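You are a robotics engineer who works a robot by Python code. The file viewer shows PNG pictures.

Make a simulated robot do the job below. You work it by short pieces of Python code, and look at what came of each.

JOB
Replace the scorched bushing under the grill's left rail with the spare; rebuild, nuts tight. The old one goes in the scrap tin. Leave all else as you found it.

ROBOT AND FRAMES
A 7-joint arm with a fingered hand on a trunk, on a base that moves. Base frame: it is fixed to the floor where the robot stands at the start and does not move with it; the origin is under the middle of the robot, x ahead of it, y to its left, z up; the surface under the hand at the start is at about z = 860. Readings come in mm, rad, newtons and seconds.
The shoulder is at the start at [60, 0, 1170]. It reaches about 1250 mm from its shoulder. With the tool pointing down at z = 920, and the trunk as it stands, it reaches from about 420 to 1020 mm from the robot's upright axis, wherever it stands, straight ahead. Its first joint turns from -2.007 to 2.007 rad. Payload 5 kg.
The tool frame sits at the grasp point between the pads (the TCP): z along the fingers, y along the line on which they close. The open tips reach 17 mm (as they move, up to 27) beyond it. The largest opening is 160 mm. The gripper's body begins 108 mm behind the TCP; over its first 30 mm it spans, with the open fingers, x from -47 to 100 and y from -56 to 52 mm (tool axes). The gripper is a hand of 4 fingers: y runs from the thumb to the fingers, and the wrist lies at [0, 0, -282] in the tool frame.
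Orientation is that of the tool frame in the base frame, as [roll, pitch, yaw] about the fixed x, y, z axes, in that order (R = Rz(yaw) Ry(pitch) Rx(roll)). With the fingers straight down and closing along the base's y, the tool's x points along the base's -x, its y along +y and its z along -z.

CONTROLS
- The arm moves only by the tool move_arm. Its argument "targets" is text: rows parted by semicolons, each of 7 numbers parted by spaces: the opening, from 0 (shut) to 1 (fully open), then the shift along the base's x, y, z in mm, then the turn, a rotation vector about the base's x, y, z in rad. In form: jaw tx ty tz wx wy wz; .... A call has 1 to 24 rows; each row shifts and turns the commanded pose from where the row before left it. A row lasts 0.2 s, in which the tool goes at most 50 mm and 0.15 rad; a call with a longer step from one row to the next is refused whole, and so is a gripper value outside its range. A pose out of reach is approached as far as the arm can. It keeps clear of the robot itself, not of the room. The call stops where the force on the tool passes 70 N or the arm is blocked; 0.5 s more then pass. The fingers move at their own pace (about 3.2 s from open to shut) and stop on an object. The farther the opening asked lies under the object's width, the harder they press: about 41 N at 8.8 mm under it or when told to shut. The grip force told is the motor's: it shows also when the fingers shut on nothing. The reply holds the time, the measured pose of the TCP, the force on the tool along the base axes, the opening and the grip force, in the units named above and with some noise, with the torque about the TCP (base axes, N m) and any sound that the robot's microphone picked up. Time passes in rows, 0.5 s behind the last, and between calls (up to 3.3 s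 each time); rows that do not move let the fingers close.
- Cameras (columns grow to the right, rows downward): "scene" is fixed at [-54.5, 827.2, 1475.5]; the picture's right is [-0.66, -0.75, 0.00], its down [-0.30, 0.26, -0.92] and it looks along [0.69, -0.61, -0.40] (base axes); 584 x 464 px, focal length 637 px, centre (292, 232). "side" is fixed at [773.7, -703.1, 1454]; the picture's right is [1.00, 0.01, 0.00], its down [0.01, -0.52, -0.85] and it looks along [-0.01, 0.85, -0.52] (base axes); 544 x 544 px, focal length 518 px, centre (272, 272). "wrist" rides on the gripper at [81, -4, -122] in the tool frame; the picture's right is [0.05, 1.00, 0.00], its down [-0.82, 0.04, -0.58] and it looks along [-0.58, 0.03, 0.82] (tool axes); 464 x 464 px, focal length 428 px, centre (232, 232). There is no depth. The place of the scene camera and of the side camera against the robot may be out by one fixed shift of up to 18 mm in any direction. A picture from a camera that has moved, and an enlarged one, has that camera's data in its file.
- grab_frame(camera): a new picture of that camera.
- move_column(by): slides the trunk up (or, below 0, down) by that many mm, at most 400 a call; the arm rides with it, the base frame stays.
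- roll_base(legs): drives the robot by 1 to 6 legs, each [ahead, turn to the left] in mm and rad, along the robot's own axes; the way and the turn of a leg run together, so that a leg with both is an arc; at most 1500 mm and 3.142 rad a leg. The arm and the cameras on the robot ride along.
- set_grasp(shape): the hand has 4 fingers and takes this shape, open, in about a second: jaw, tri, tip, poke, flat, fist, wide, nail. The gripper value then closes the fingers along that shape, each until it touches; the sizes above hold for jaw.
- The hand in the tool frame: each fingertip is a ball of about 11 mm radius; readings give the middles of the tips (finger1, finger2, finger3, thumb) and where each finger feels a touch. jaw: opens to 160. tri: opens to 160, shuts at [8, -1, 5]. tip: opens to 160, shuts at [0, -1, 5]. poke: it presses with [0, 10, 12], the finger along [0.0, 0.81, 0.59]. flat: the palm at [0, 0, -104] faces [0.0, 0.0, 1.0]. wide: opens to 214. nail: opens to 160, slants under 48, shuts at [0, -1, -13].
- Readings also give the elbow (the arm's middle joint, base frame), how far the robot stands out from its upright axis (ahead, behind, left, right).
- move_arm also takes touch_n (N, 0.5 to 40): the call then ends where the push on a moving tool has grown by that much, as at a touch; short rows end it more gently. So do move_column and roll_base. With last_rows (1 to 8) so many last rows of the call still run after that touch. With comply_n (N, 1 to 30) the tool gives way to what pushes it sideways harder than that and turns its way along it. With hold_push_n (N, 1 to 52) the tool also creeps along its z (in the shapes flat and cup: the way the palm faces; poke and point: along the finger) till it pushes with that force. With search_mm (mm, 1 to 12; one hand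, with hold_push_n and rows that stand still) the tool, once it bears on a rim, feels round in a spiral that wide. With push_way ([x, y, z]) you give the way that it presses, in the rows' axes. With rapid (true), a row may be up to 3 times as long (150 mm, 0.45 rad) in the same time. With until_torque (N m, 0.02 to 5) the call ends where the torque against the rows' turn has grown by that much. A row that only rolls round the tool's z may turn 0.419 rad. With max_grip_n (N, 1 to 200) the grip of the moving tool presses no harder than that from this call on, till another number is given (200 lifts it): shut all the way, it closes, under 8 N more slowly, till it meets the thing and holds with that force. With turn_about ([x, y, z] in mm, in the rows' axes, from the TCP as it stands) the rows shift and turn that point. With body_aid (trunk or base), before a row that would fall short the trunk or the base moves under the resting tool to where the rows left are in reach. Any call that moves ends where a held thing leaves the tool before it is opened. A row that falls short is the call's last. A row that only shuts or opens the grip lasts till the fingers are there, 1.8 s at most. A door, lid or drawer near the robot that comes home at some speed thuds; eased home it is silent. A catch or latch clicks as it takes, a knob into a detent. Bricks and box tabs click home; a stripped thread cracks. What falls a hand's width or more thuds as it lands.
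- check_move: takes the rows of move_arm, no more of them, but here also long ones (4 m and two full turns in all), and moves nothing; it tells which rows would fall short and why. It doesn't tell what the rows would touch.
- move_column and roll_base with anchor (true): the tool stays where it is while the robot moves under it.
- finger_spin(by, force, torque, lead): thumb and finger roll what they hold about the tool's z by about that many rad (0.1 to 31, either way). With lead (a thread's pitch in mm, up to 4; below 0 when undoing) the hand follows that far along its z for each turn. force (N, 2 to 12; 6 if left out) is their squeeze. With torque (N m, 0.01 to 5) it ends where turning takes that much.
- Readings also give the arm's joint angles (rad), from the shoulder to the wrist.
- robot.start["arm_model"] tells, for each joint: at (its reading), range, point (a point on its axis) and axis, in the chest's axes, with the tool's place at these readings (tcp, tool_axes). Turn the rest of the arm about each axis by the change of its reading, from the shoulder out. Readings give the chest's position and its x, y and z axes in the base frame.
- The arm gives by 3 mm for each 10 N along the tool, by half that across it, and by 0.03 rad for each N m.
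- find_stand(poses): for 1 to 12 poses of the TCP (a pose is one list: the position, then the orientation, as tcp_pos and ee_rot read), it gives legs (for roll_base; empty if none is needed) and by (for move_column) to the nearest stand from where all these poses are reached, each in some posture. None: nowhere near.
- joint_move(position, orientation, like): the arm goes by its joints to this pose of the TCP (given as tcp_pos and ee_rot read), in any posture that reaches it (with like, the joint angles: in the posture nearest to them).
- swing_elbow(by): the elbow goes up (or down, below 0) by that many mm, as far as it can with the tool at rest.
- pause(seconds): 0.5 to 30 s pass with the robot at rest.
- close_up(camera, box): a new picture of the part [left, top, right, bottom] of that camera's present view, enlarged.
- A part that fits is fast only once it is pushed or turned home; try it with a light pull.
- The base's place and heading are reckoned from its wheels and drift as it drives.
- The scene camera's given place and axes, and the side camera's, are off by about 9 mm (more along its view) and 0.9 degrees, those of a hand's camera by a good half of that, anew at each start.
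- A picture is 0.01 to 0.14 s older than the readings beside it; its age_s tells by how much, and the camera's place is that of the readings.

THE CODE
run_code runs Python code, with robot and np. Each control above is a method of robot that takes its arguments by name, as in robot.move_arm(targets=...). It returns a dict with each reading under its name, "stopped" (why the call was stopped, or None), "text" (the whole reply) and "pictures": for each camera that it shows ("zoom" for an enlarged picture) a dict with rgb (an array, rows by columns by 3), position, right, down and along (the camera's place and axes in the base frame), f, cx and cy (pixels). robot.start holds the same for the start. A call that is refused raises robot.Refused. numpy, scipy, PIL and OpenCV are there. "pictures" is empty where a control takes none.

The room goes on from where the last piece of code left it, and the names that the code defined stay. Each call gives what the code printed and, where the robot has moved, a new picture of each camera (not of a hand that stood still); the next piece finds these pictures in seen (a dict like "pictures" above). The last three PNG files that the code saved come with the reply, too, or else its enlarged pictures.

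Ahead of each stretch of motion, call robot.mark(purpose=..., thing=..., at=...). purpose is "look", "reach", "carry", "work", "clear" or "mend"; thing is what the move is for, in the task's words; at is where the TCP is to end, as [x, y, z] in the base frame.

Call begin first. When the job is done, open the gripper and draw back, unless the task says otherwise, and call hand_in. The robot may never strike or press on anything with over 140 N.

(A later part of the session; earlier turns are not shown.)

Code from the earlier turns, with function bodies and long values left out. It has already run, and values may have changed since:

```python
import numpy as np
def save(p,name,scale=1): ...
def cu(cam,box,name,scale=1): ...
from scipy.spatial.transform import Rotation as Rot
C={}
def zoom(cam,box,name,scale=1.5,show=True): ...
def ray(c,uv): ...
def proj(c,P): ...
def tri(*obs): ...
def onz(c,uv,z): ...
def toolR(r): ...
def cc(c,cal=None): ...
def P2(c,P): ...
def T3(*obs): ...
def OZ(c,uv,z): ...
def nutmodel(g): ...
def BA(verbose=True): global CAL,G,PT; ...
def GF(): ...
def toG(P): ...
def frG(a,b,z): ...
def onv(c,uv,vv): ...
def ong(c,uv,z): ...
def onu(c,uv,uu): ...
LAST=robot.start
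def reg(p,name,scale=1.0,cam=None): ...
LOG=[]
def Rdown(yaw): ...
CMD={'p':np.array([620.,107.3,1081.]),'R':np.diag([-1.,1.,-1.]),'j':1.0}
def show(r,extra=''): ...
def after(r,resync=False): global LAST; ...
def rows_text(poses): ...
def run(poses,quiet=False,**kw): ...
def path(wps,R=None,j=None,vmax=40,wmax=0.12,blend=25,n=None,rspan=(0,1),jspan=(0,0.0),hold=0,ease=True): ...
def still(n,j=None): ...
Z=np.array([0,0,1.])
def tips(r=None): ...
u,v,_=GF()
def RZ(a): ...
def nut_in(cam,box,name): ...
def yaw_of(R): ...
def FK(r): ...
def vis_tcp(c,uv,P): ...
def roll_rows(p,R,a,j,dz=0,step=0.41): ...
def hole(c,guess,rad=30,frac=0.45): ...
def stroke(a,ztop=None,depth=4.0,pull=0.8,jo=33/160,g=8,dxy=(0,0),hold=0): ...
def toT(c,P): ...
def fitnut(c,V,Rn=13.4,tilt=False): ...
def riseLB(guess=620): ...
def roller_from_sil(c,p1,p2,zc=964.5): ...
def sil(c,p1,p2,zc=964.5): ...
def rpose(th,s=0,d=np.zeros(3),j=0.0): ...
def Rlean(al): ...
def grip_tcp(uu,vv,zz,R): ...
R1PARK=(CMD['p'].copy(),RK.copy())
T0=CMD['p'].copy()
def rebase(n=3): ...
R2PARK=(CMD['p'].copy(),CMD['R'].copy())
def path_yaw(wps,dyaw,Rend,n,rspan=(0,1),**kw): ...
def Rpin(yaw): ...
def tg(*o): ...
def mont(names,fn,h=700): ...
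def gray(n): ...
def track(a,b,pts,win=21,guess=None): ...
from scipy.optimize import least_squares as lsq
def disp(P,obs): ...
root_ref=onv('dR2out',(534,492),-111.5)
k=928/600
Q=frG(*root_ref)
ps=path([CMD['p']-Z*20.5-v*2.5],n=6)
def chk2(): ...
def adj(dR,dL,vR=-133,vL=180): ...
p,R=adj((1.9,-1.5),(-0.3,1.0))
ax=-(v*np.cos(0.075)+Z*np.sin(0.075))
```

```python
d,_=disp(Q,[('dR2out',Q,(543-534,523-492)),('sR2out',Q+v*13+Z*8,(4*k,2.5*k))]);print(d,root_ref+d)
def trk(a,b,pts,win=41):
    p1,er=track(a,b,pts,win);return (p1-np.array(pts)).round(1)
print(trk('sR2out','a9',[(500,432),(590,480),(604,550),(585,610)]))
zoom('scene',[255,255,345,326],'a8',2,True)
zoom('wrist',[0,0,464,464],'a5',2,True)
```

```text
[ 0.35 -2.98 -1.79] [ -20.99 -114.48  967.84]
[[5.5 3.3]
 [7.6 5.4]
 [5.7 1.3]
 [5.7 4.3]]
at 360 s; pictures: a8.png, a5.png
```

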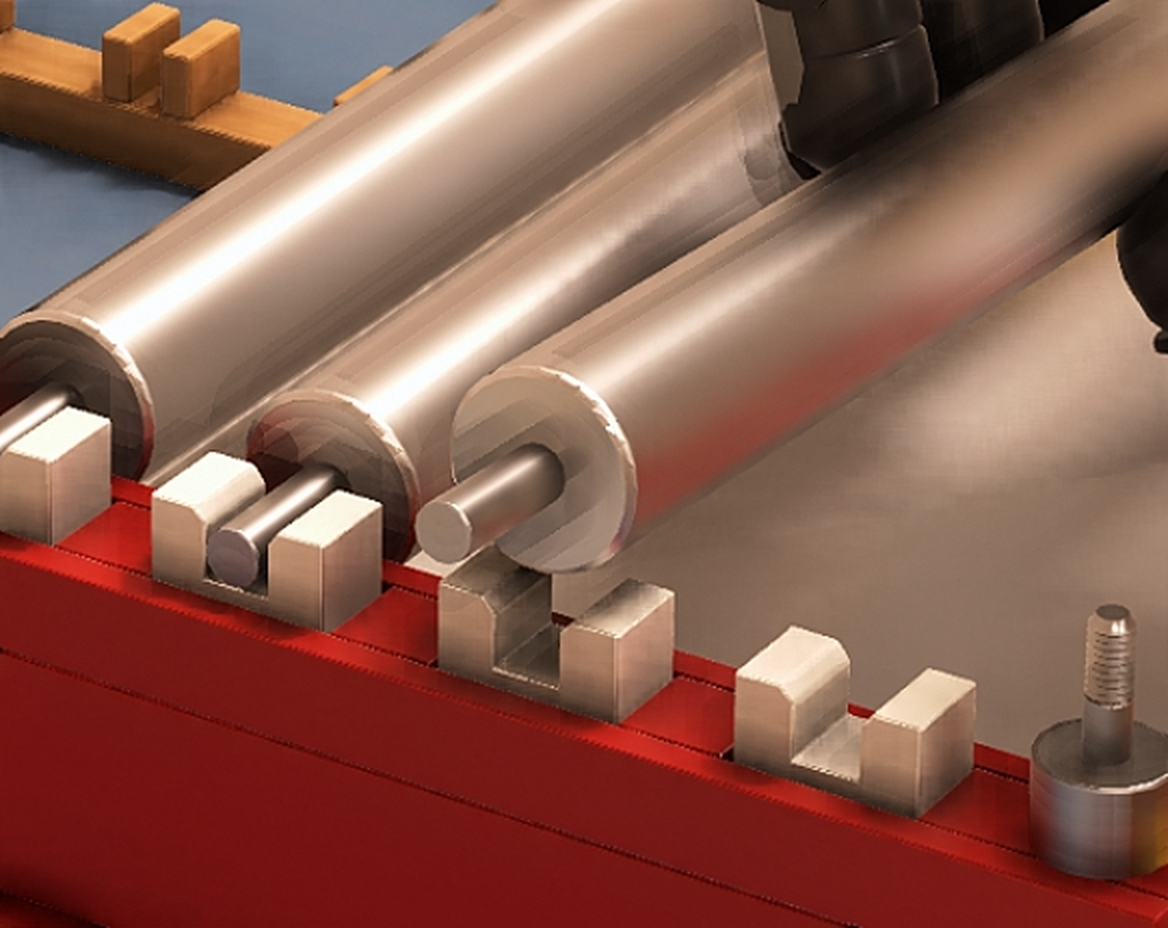

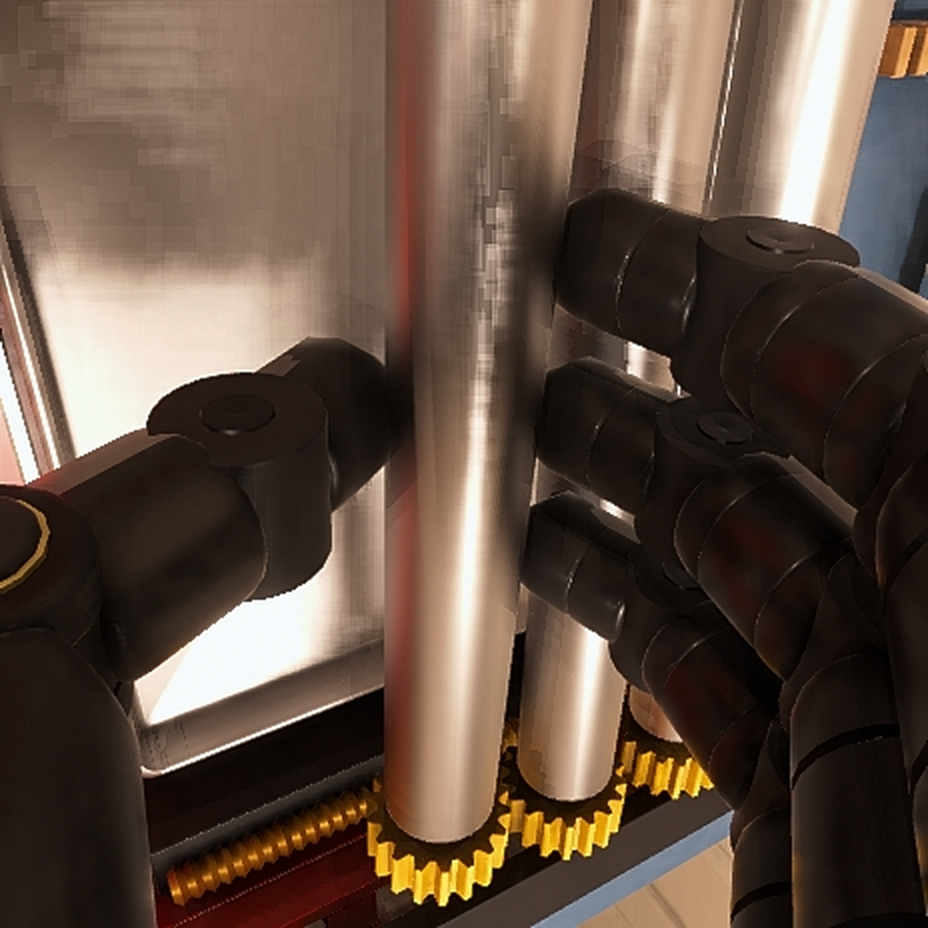

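```python
robot.mark(purpose='work',thing='roller 2',at=list(T0))
ax=-(v*np.cos(0.05)+Z*np.sin(0.05))
p0=CMD['p'].copy();Rk=CMD['R'].copy()
ps=[(p0+ax*s,Rk,0.0) for s in (3,6,8.5,11,14,17,20)]
r=run(ps,touch_n=5);CMD['R']=Rk
zoom('side',[195,285,265,355],'a7',2,True)
zoom('scene',[255,255,345,326],'a8',2,True)
```

```text
t=360.8 stop=stopped in row 2: the force on the tool changed by as much as was asked; the commanded pose now lies on the row's line, as far along as the tool got tcp=[658.5  89.9 982.8] G=[-20.77   9.17 982.8 ] cmd-err=[-5.61 20.    2.97] roterr(mrad)=[-0.95 -0.26 -2.35] F=[0.4, 2.6, -1.7] M=[0.01, -0.01, -0.02] gap=21.1 grip=24.9
at 361 s; pictures: scene, wrist, side, a7.png, a8.png
```

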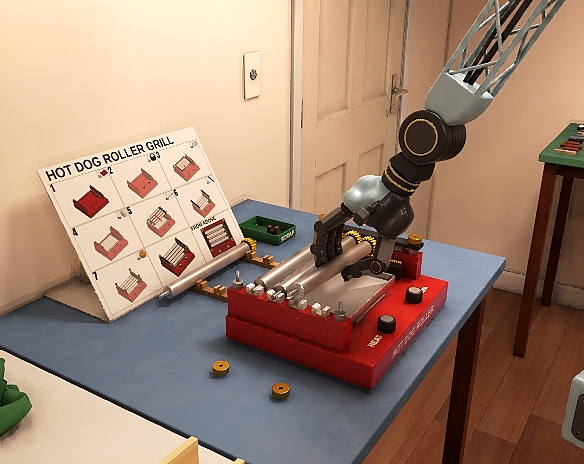

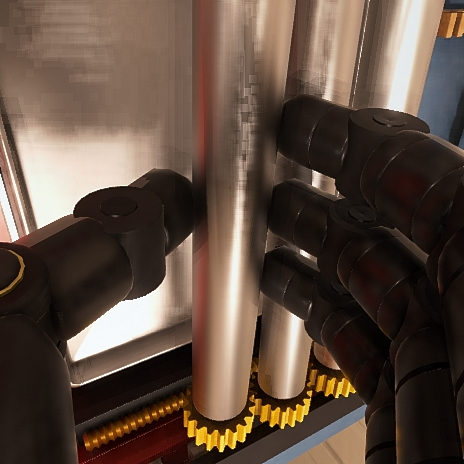

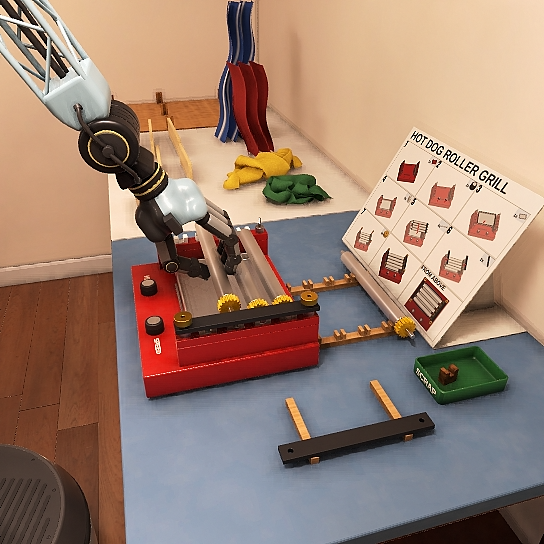

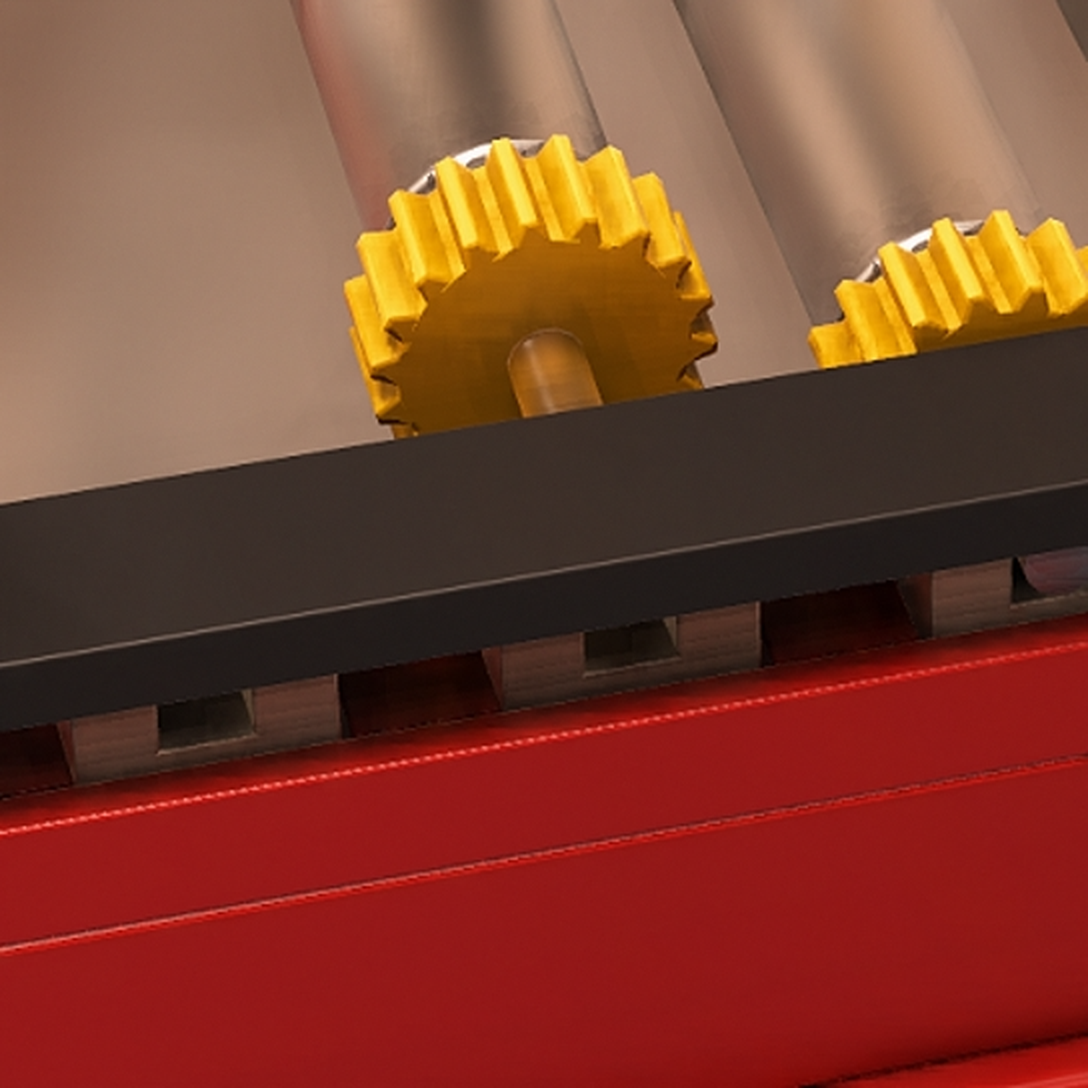

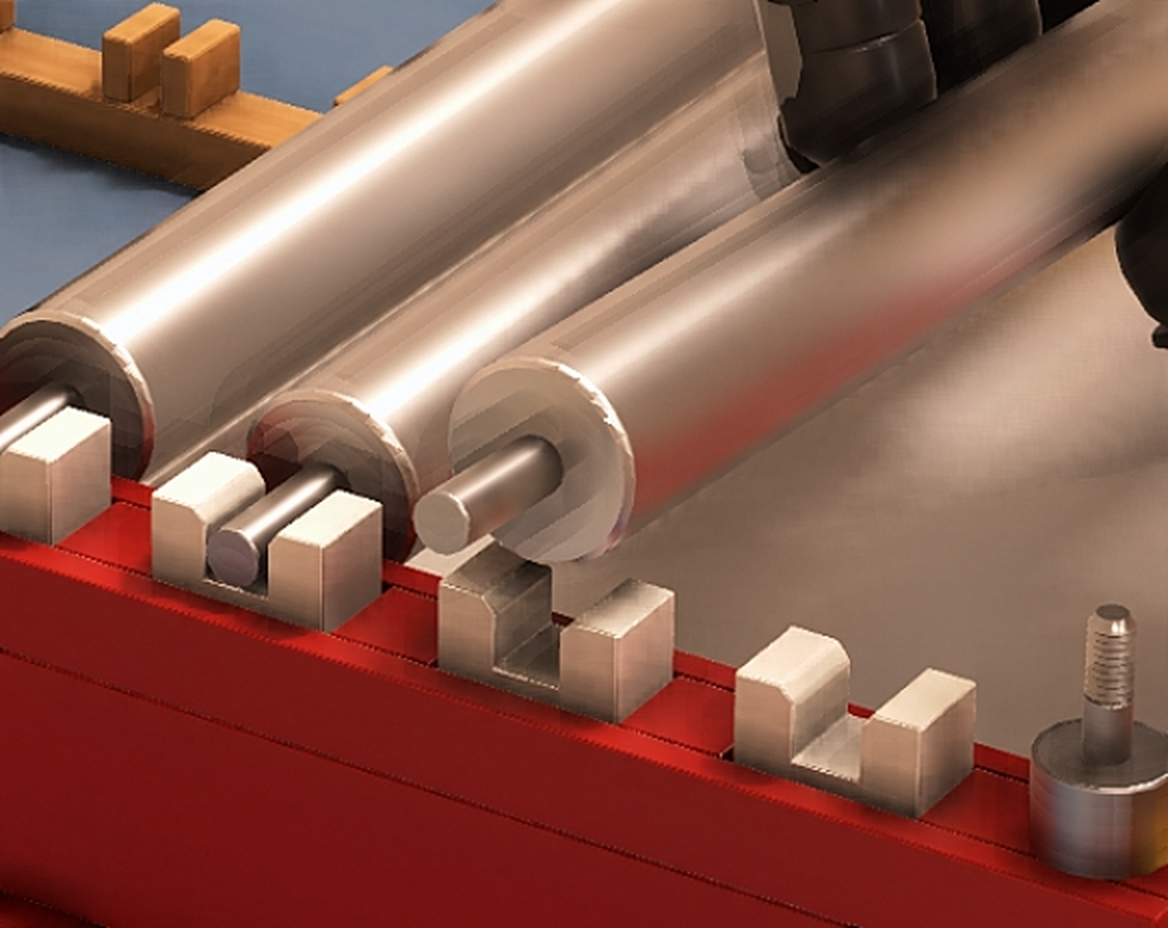

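```python
zoom('side',[215,285,275,325],'b1',2,True)
zoom('scene',[340,225,380,257],'b2',2,True)
zoom('wrist',[165,384,325,464],'b3',2.3,True)
print(LAST['text'])
```

```text
time: 360.8
tcp_pos: [658.5, 89.9, 982.8]
ee_rot: [2.618, -0.086, 1.866]
contact_force: [0.4, 2.6, -1.7]
moment: [0.01, -0.01, -0.02]
finger_gap: 21.1
finger_force: 24.9
shape: jaw
fingertips: [[29.5, 19.1, 5.5], [0.3, 19.0, 5.6], [-30.1, 19.4, 5.9], [1.2, -24.6, 4.6]]
touch: [[29.9, 10.9, 4.9], [0.0, 10.9, 4.0], [-30.4, 12.4, 4.0], [-0.1, -15.4, 3.5]]
joint angles: [0.377, 0.426, 0.501, 2.297, -0.119, -0.03, -0.119]
elbow: [293.6, -69.8, 1610.3]
joints allow a turn about the tool's z of: [4.887, -4.189]
trunk travel left (down, up): [-527.0, 463.0]
robot x, y, heading: [-1.5, -2.4, -0.0]
stands out: [711.0, 310.0, 350.0, 350.0]
chest position: [0.5, 1.3, 1171.6]
chest axes: [[1.0, -0.0002, -0.0001], [0.0002, 1.0, -0.0002], [0.0001, 0.0002, 1.0]]
stopped in row 2: the force on the tool changed by as much as was asked; the commanded pose now lies on the row's line, as far along as the tool got
at 361 s; pictures: b1.png, b2.png, b3.png
```

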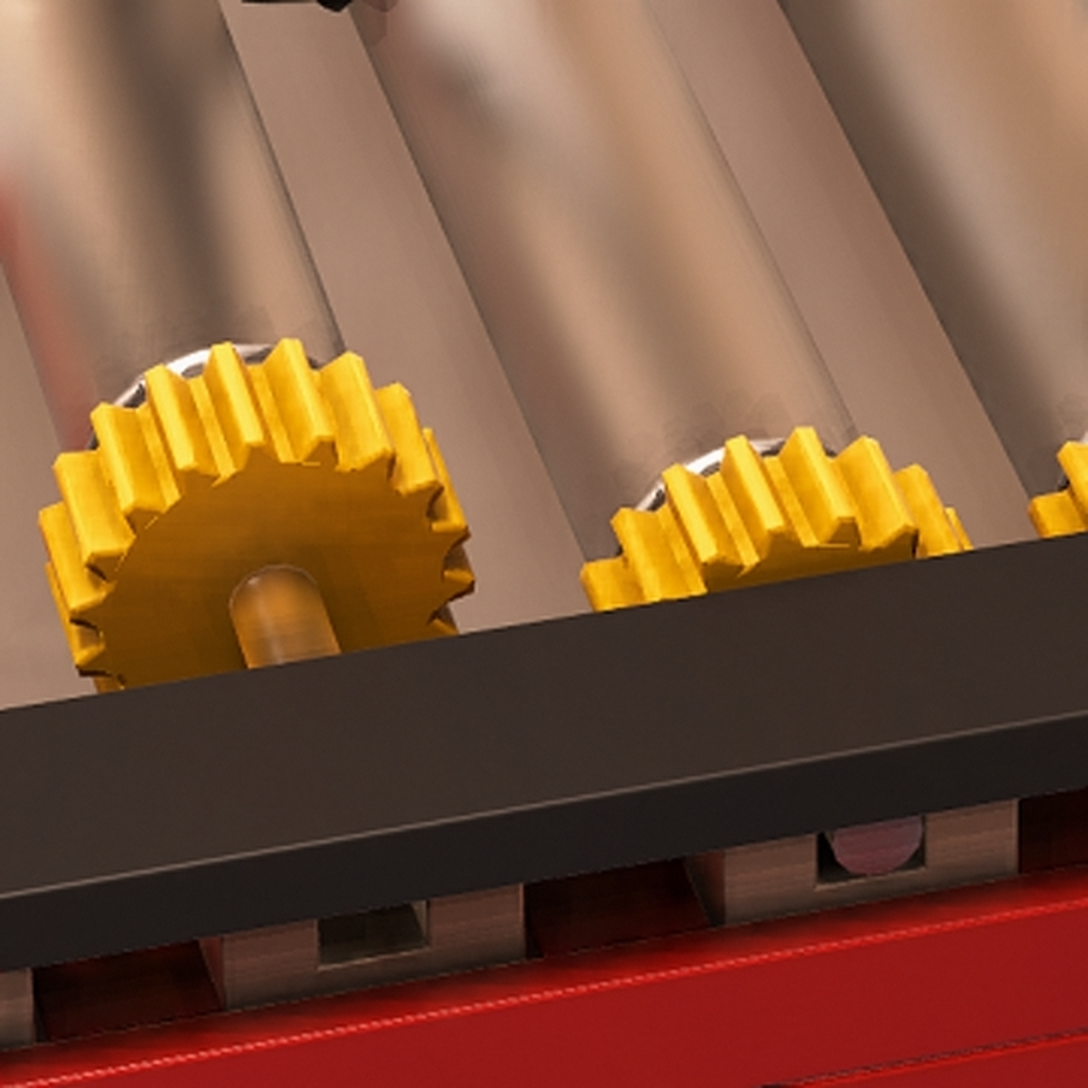

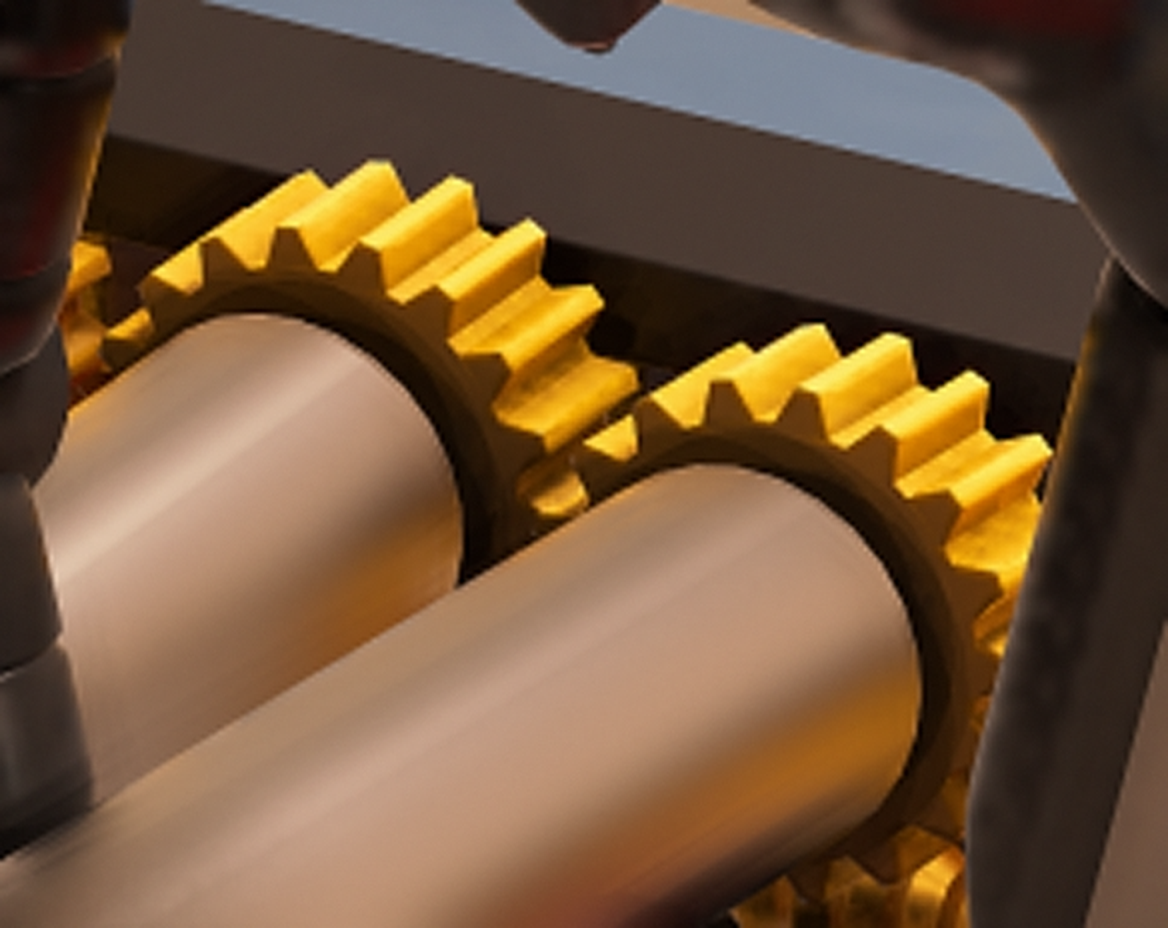

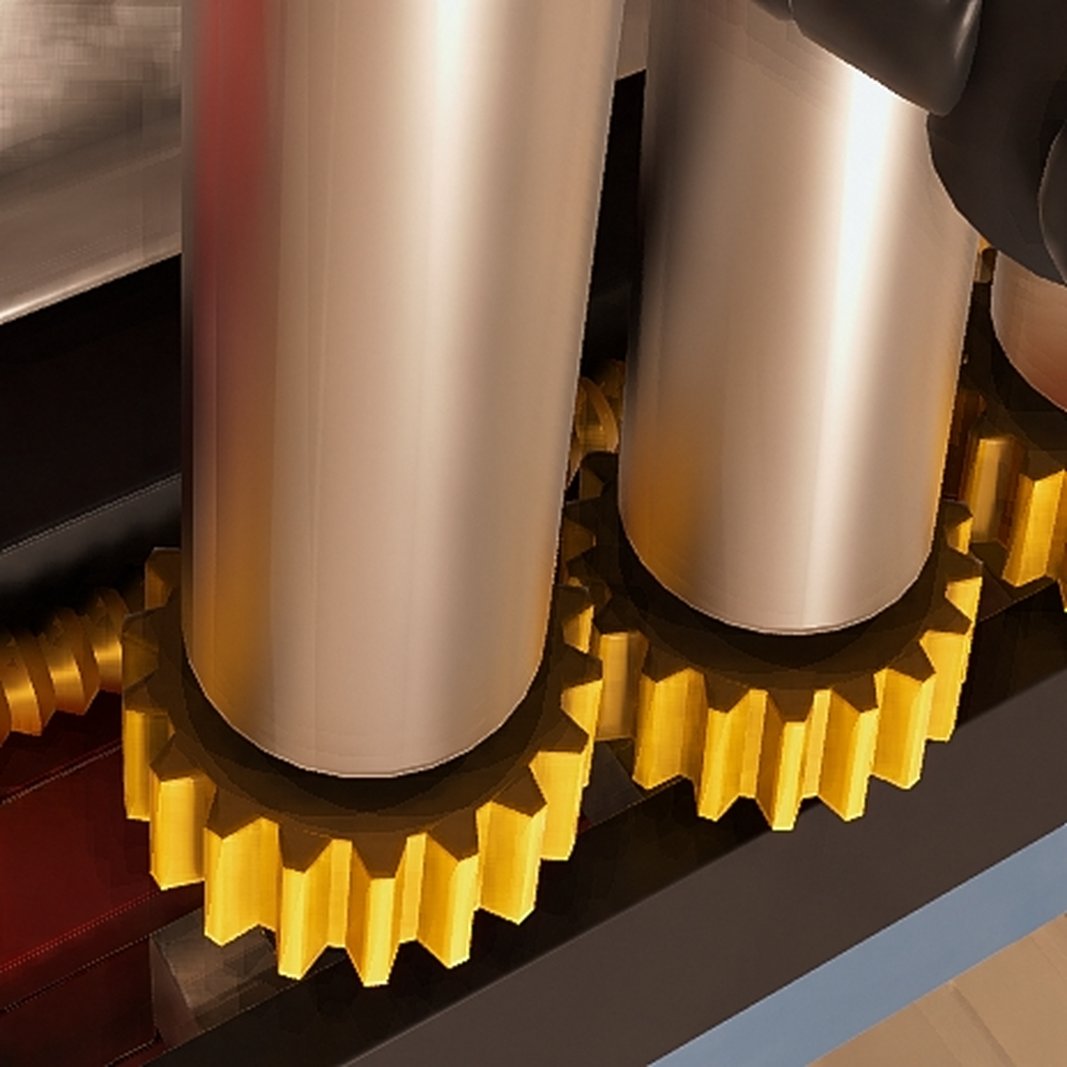

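```python
OBS={2:{'b1':([(62,455),(102,406),(157,367),(222,344),(290,340),(350,353),(397,385)],[(103,555),(146,511),(194,470),(253,445),(322,441),(378,458),(427,489),(458,531),(470,577)]),
 'b2':([(590,444),(642,403),(719,382),(803,393),(885,431),(948,494),(993,575)],[(742,344),(817,326),(897,337),(978,374),(1042,438)]),
 'b3':([(155,775),(216,828),(293,868),(378,878),(468,856),(540,812),(585,745),(600,670)],[(158,888),(217,943),(290,977),(375,985),(457,965),(523,920),(565,858)])},
 3:{'b1':([(588,565),(622,510),(673,467),(736,437),(803,428),(866,436),(915,466)],[(718,565),(778,530),(845,519),(905,531)]),
 'b2':([(148,278),(208,240),(288,228),(370,248),(445,290),(500,355),(540,435)],[(308,171),(378,162),(462,179),(537,224),(595,290),(635,375)]),
 'b3':([(645,678),(716,712),(795,722),(868,707),(930,675),(970,625),(980,568)],[(640,785),(708,820),(783,829),(853,820),(912,785),(945,738)])}}
def circ_res(cam,pts,c,a,Rg,b=(0,0)):
    out=[]
    for q in pts:
        o,d=ray(cc(cam),np.array(q,float)-b);t=((c-o)@a)/(d@a);P=o+t*d
        out.append(np.linalg.norm(P-c)-Rg)
    return out
def fitg(cams,bias):
    def f(x):
        res=[]
        for g,c,th in ((2,x[0:3],0.085),(3,x[3:6],0.0)):
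            a=v*np.cos(th)+Z*np.sin(th);cw=frG(*c)
            for i,cam in enumerate(cams):
                b=x[8+2*i:10+2*i]
                res+=circ_res(cam,OBS[g][cam][1],cw,a,x[6],b)+circ_res(cam,OBS[g][cam][0],cw+a*x[7],a,x[6],b)
        return np.r_[res,x[8:]*bias]
    s=lsq(f,[-21,-114,968,21,-135,964.6,18,14]+[0]*(2*len(cams)));print(cams,s.x.round(2),'d',(s.x[:3]-s.x[3:6]).round(2),np.std(s.fun).round(2))
fitg(['b1','b2'],1);fitg(['b1','b2','b3'],0.01);fitg(['b1','b3'],1)
print('rail inner top edge',ong('b1',(0,712),979.3),ong('b1',(1088,533),979.3),'outer',ong('b1',(0,893),979.3),ong('b1',(1088,712),979.3))
print('r3 tip',onv('b1',(877,835),-156.6))
```

```text
['b1', 'b2'] [ -21.05 -116.08  969.75   22.07 -135.96  965.54   17.35   14.8     0.05
   -0.05    0.04    0.03] d [-43.13  19.88   4.21] 0.22
['b1', 'b2', 'b3'] [ -21.43 -116.87  970.79   21.71 -136.71  966.58   17.57   14.66    3.06
    5.94  -11.     21.04   -3.54  -16.16] d [-43.14  19.84   4.21] 0.22
['b1', 'b3'] [ -21.16 -116.52  969.82   22.11 -136.19  965.49   17.59   14.74    0.02
   -0.02   -0.02    0.  ] d [-43.27  19.67   4.34] 0.25
rail inner top edge [ -49.08 -138.82  979.3 ] [  46.16 -138.84  979.3 ] outer [ -53.79 -163.62  979.3 ] [  38.74 -164.06  979.3 ]
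r3 tip [  22.29 -156.6   964.53]
at 361 s; pictures: none, as the robot has not moved
```

```python
p,Rk=adj((-0.4,-1.2),(-0.6,-3.0),-137,176)
ax=-(v*np.cos(0.04)+Z*np.sin(0.04))
ps=[(CMD['p']+v*1.2,CMD['R'],0.0),(p+v*1.2,Rk,0.0)]+[(p+ax*s,Rk,0.0) for s in (1,3.5,6,8.5,11,14,17,19.3)]
r=run(ps,touch_n=5);CMD['R']=Rk
zoom('side',[195,285,265,355],'a7',2,True)
zoom('scene',[255,255,345,326],'a8',2,True)
```

```text
t=363.9 stop=None tcp=[664.1  69.5 977.6] G=[-21.25 -11.98 977.6 ] cmd-err=[ 0.55 -1.78 -2.39] roterr(mrad)=[ 3.6   1.1  -0.99] F=[-0.5, -0.1, -2.9] M=[-0.05, -0.01, 0.03] gap=21.1 grip=25.1
at 364 s; pictures: scene, wrist, side, a7.png, a8.png
```

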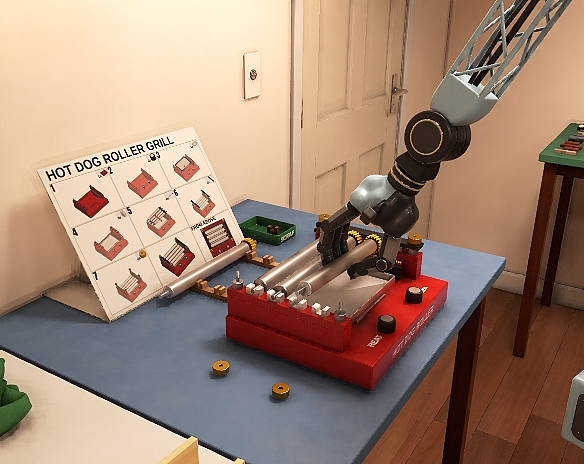

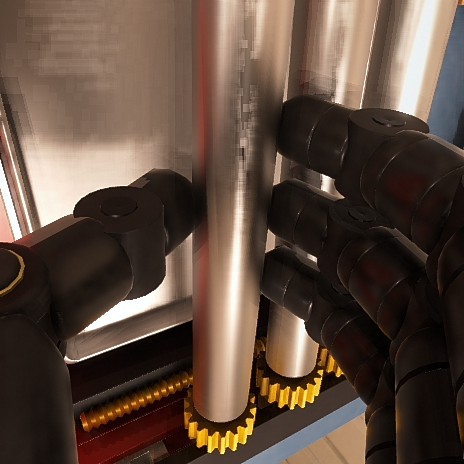

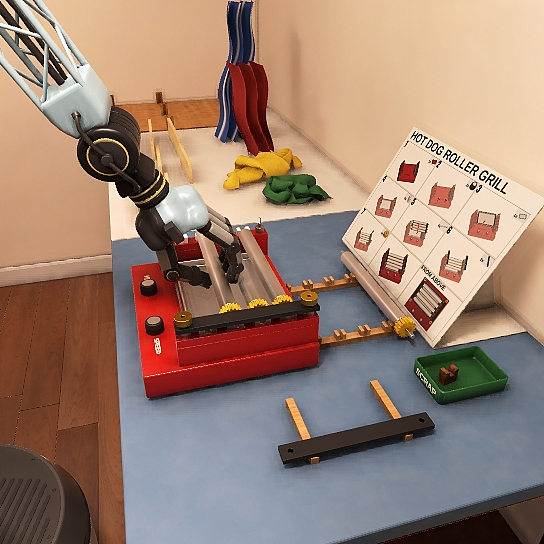

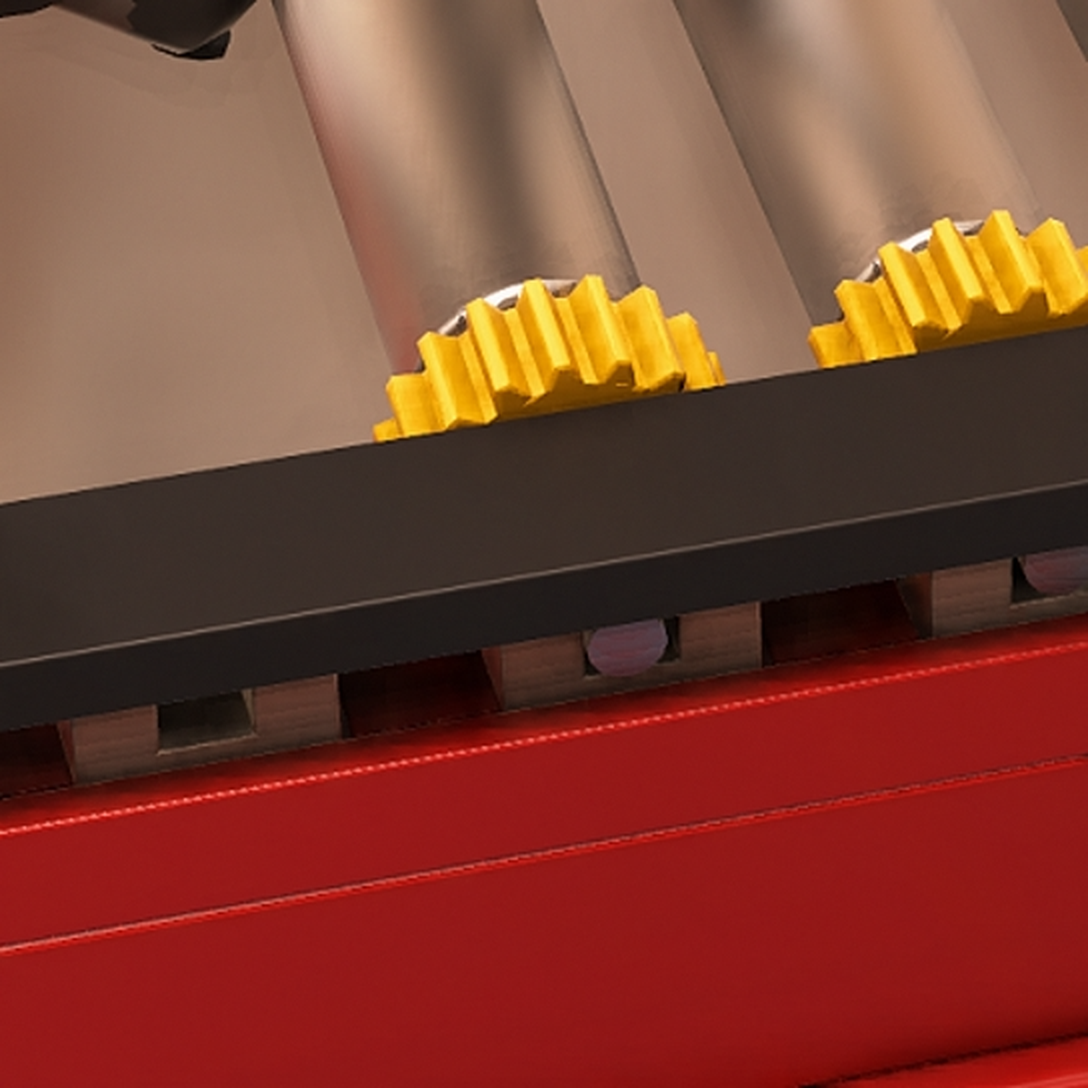

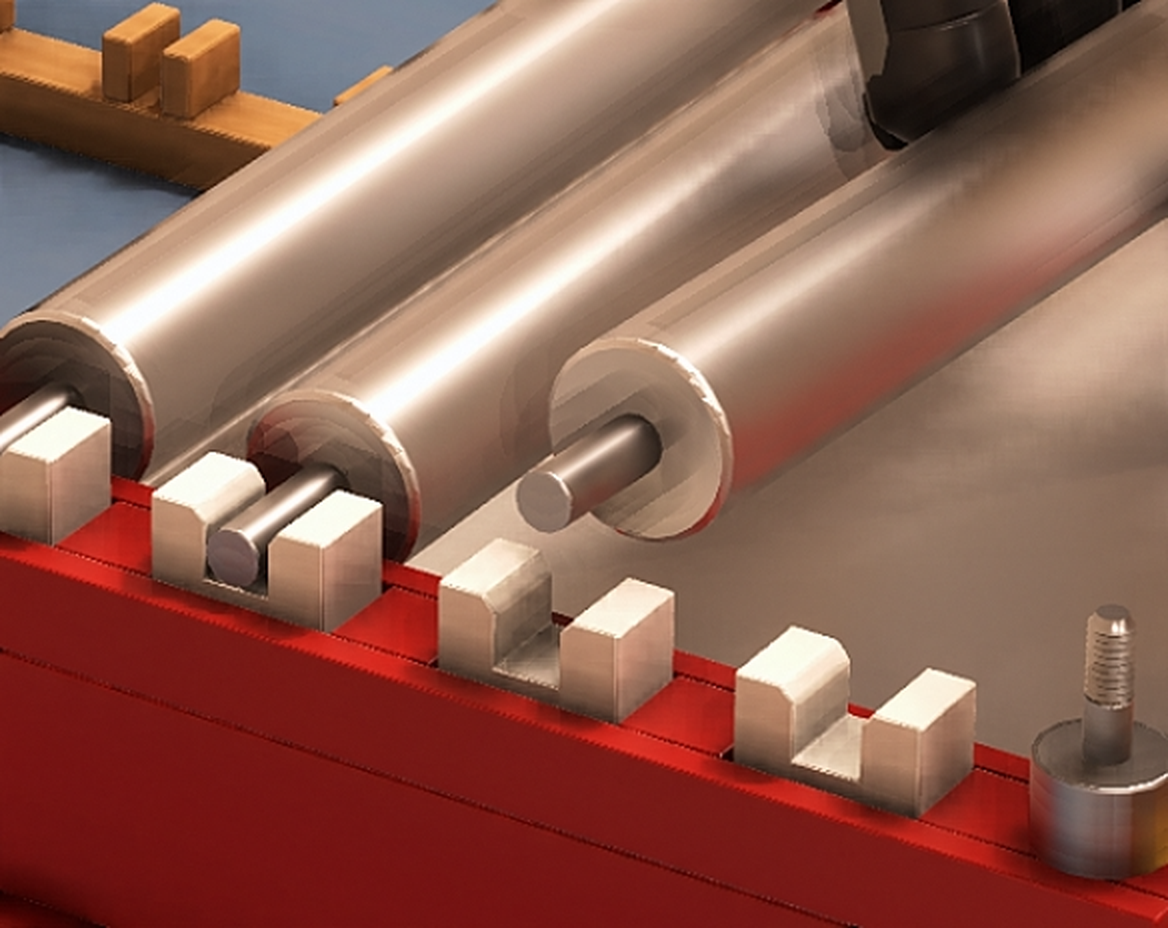

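```python
print('r2 right tip',onu('a7',(627,642),-21.6),onv('a7',(627,642),-156.6),onv('a7',(627,642),-158))
for vv in (153,154,155,156): print(onv('a8',(543,500),vv))
print('slot',onv('a8',(495,668),156.9),onv('a8',(559,688),156.9))
print('slot3',onv('a8',(206,578),156.9),onv('a8',(267,597),156.9),'r3',onv('a8',(233,558),156.9))
print('slot1',onv('a8',(791,761),156.9),onv('a8',(860,781),156.9))
```

```text
r2 right tip [ -21.6  -154.79  962.3 ] [ -21.96 -156.6   963.7 ] [ -22.23 -158.    964.78]
[-20.83 153.   983.94]
[-21.43 154.   984.57]
[-22.04 155.   985.19]
[-22.64 156.   985.81]
slot [-16.62 156.9  960.93] [-25.94 156.9  960.97]
slot3 [ 26.5  156.9  960.71] [ 17.25 156.9  960.76] r3 [ 22.39 156.9  964.79]
slot1 [-59.03 156.9  961.04] [-68.67 156.9  961.3 ]
at 364 s; pictures: none, as the robot has not moved
```

```python
def lower_left(dL,n=6,dv=0.8,vR=-157.9,vL=155,dR=(0,0),**kw):
    p,R=adj(dR,dL,vR,vL)
    tilt=(dL[1]-dR[1])/(vL-vR)
    p=p+v*(dv-tilt*(toG(CMD['p'])[2]-964.7))
    Rk=R.copy()
    r=run(path([p],R=R,n=n),**kw)
    return r
r=lower_left((0.5,-20.3),n=7,touch_n=5)
zoom('side',[195,285,265,355],'a7',2,True)
zoom('scene',[255,255,345,326],'a8',2,True)
```

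```text
t=365.8 stop=None tcp=[663.3  70.8 969.6] G=[-21.64 -10.5  969.6 ] cmd-err=[ 0.04 -2.27 -0.8 ] roterr(mrad)=[-0.13  2.62 -2.32] F=[0.3, -0.6, -2.0] M=[-0.01, -0.02, -0.02] gap=20.9 grip=25.5
at 366 s; pictures: scene, wrist, side, a7.png, a8.png
```

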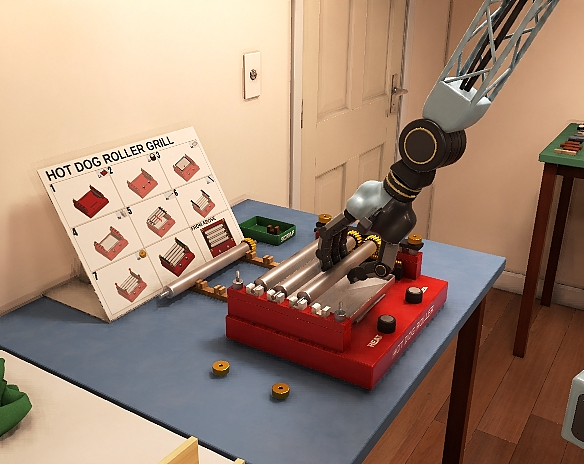

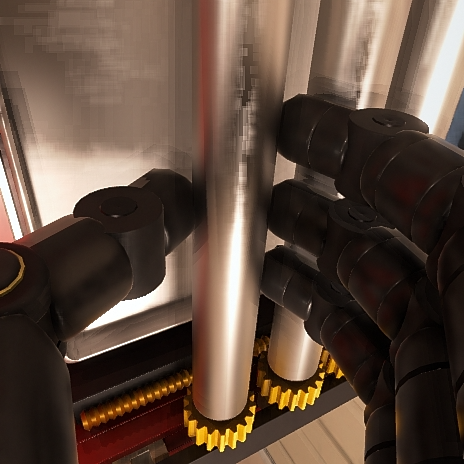

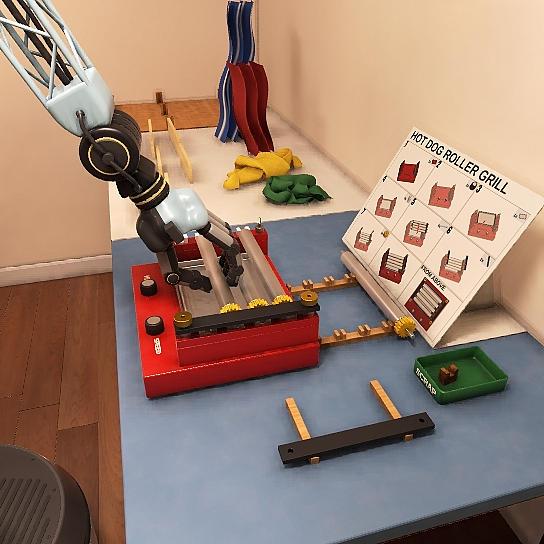

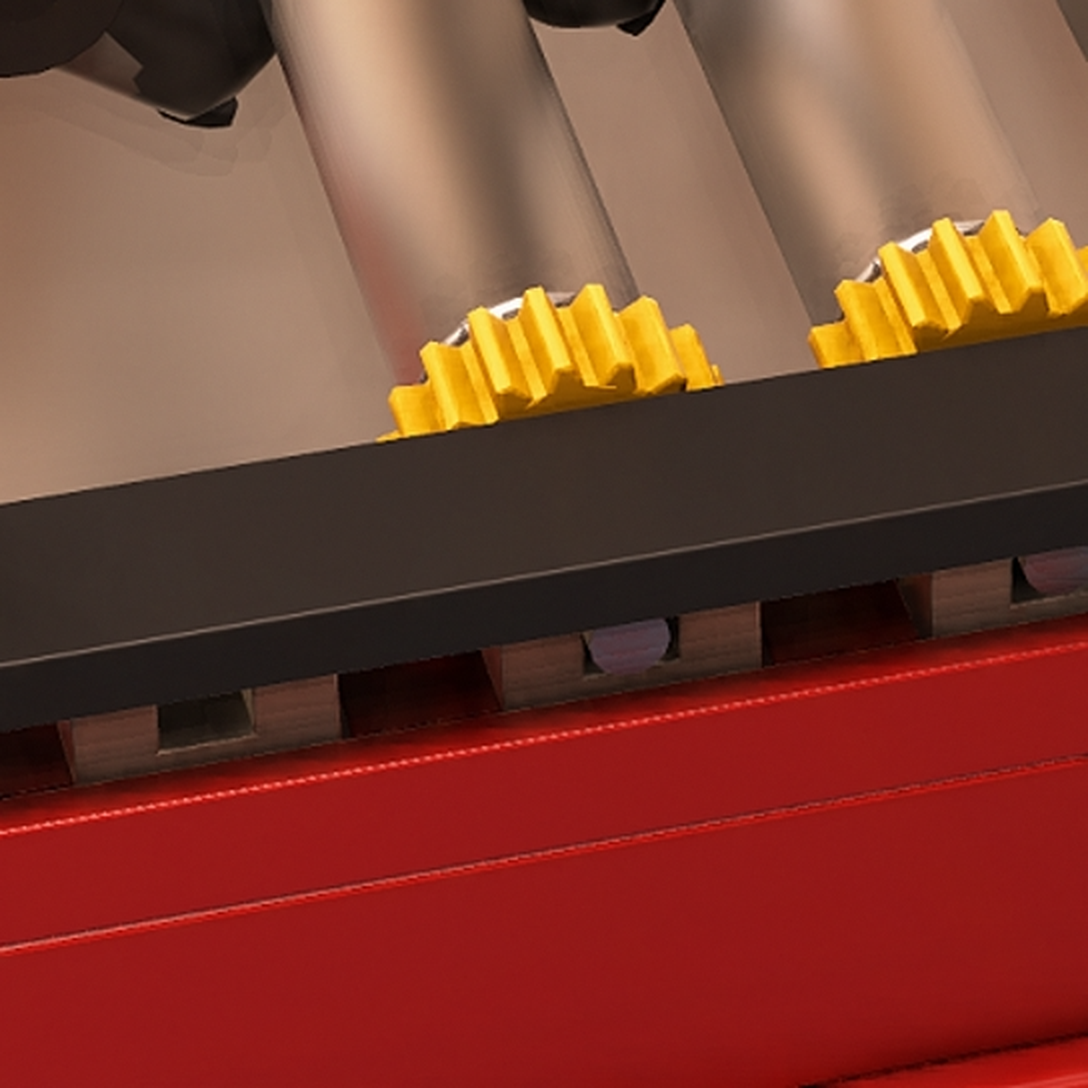

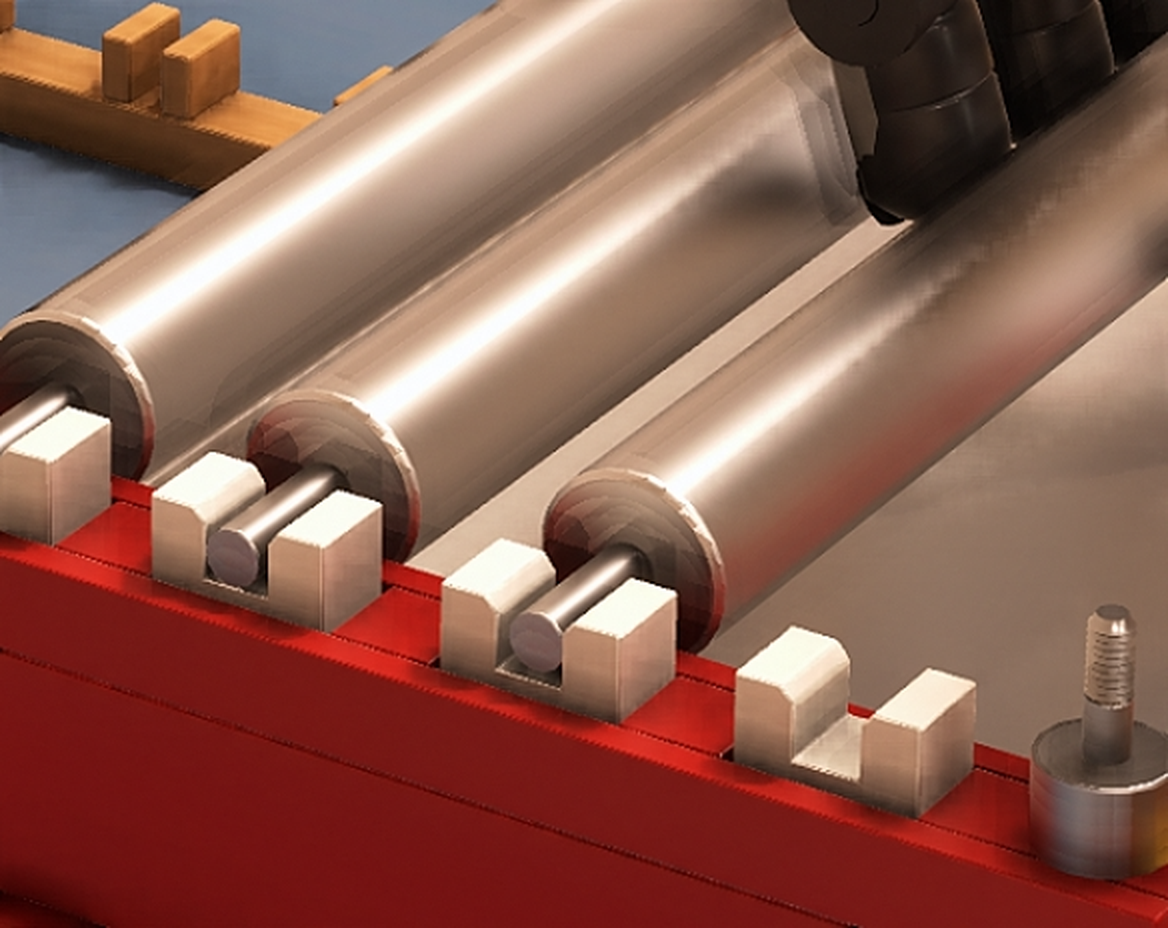

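```python
print(toG(C['wR1park']['t']),toG(R1PARK[0]),Rot.from_matrix(C['wR1park']['R']@R1PARK[1].T).as_rotvec()*1000)
print(toG(C['wR2park']['t']),toG(R2PARK[0]))
robot.mark(purpose='clear',thing='roller 2',at=list(CMD['p']-CMD['R'][:,2]*40))
R=CMD['R'].copy();p=CMD['p']-Z*0.8+v*0.7
jo=30/160
ps=[(p,R,0.0),(p,R,jo)]+[(p-R[:,1]*1.2-R[:,2]*s,R,jo) for s in (2,7,16,28)]
r=run(ps)
zoom('side',[195,285,265,355],'a7',1.5,True)
zoom('scene',[255,255,345,326],'a8',1.5,True)
```

```text
[285.85 -18.32 888.1 ] [284.39 -16.98 890.  ] [ 2.01 -2.03 -0.89]
[195.58 -17.59 889.4 ] [194.37 -17.27 888.5 ]
t=368.3 stop=None tcp=[647.8  67.  991.4] G=[-37.58  -9.7  991.4 ] cmd-err=[-1.   -1.98 -1.85] roterr(mrad)=[-0.13  2.62 -2.32] F=[-0.3, -0.1, -0.8] M=[0.01, 0.05, 0.0] gap=30.2 grip=0.0
at 368 s; pictures: scene, wrist, side, a7.png, a8.png
```

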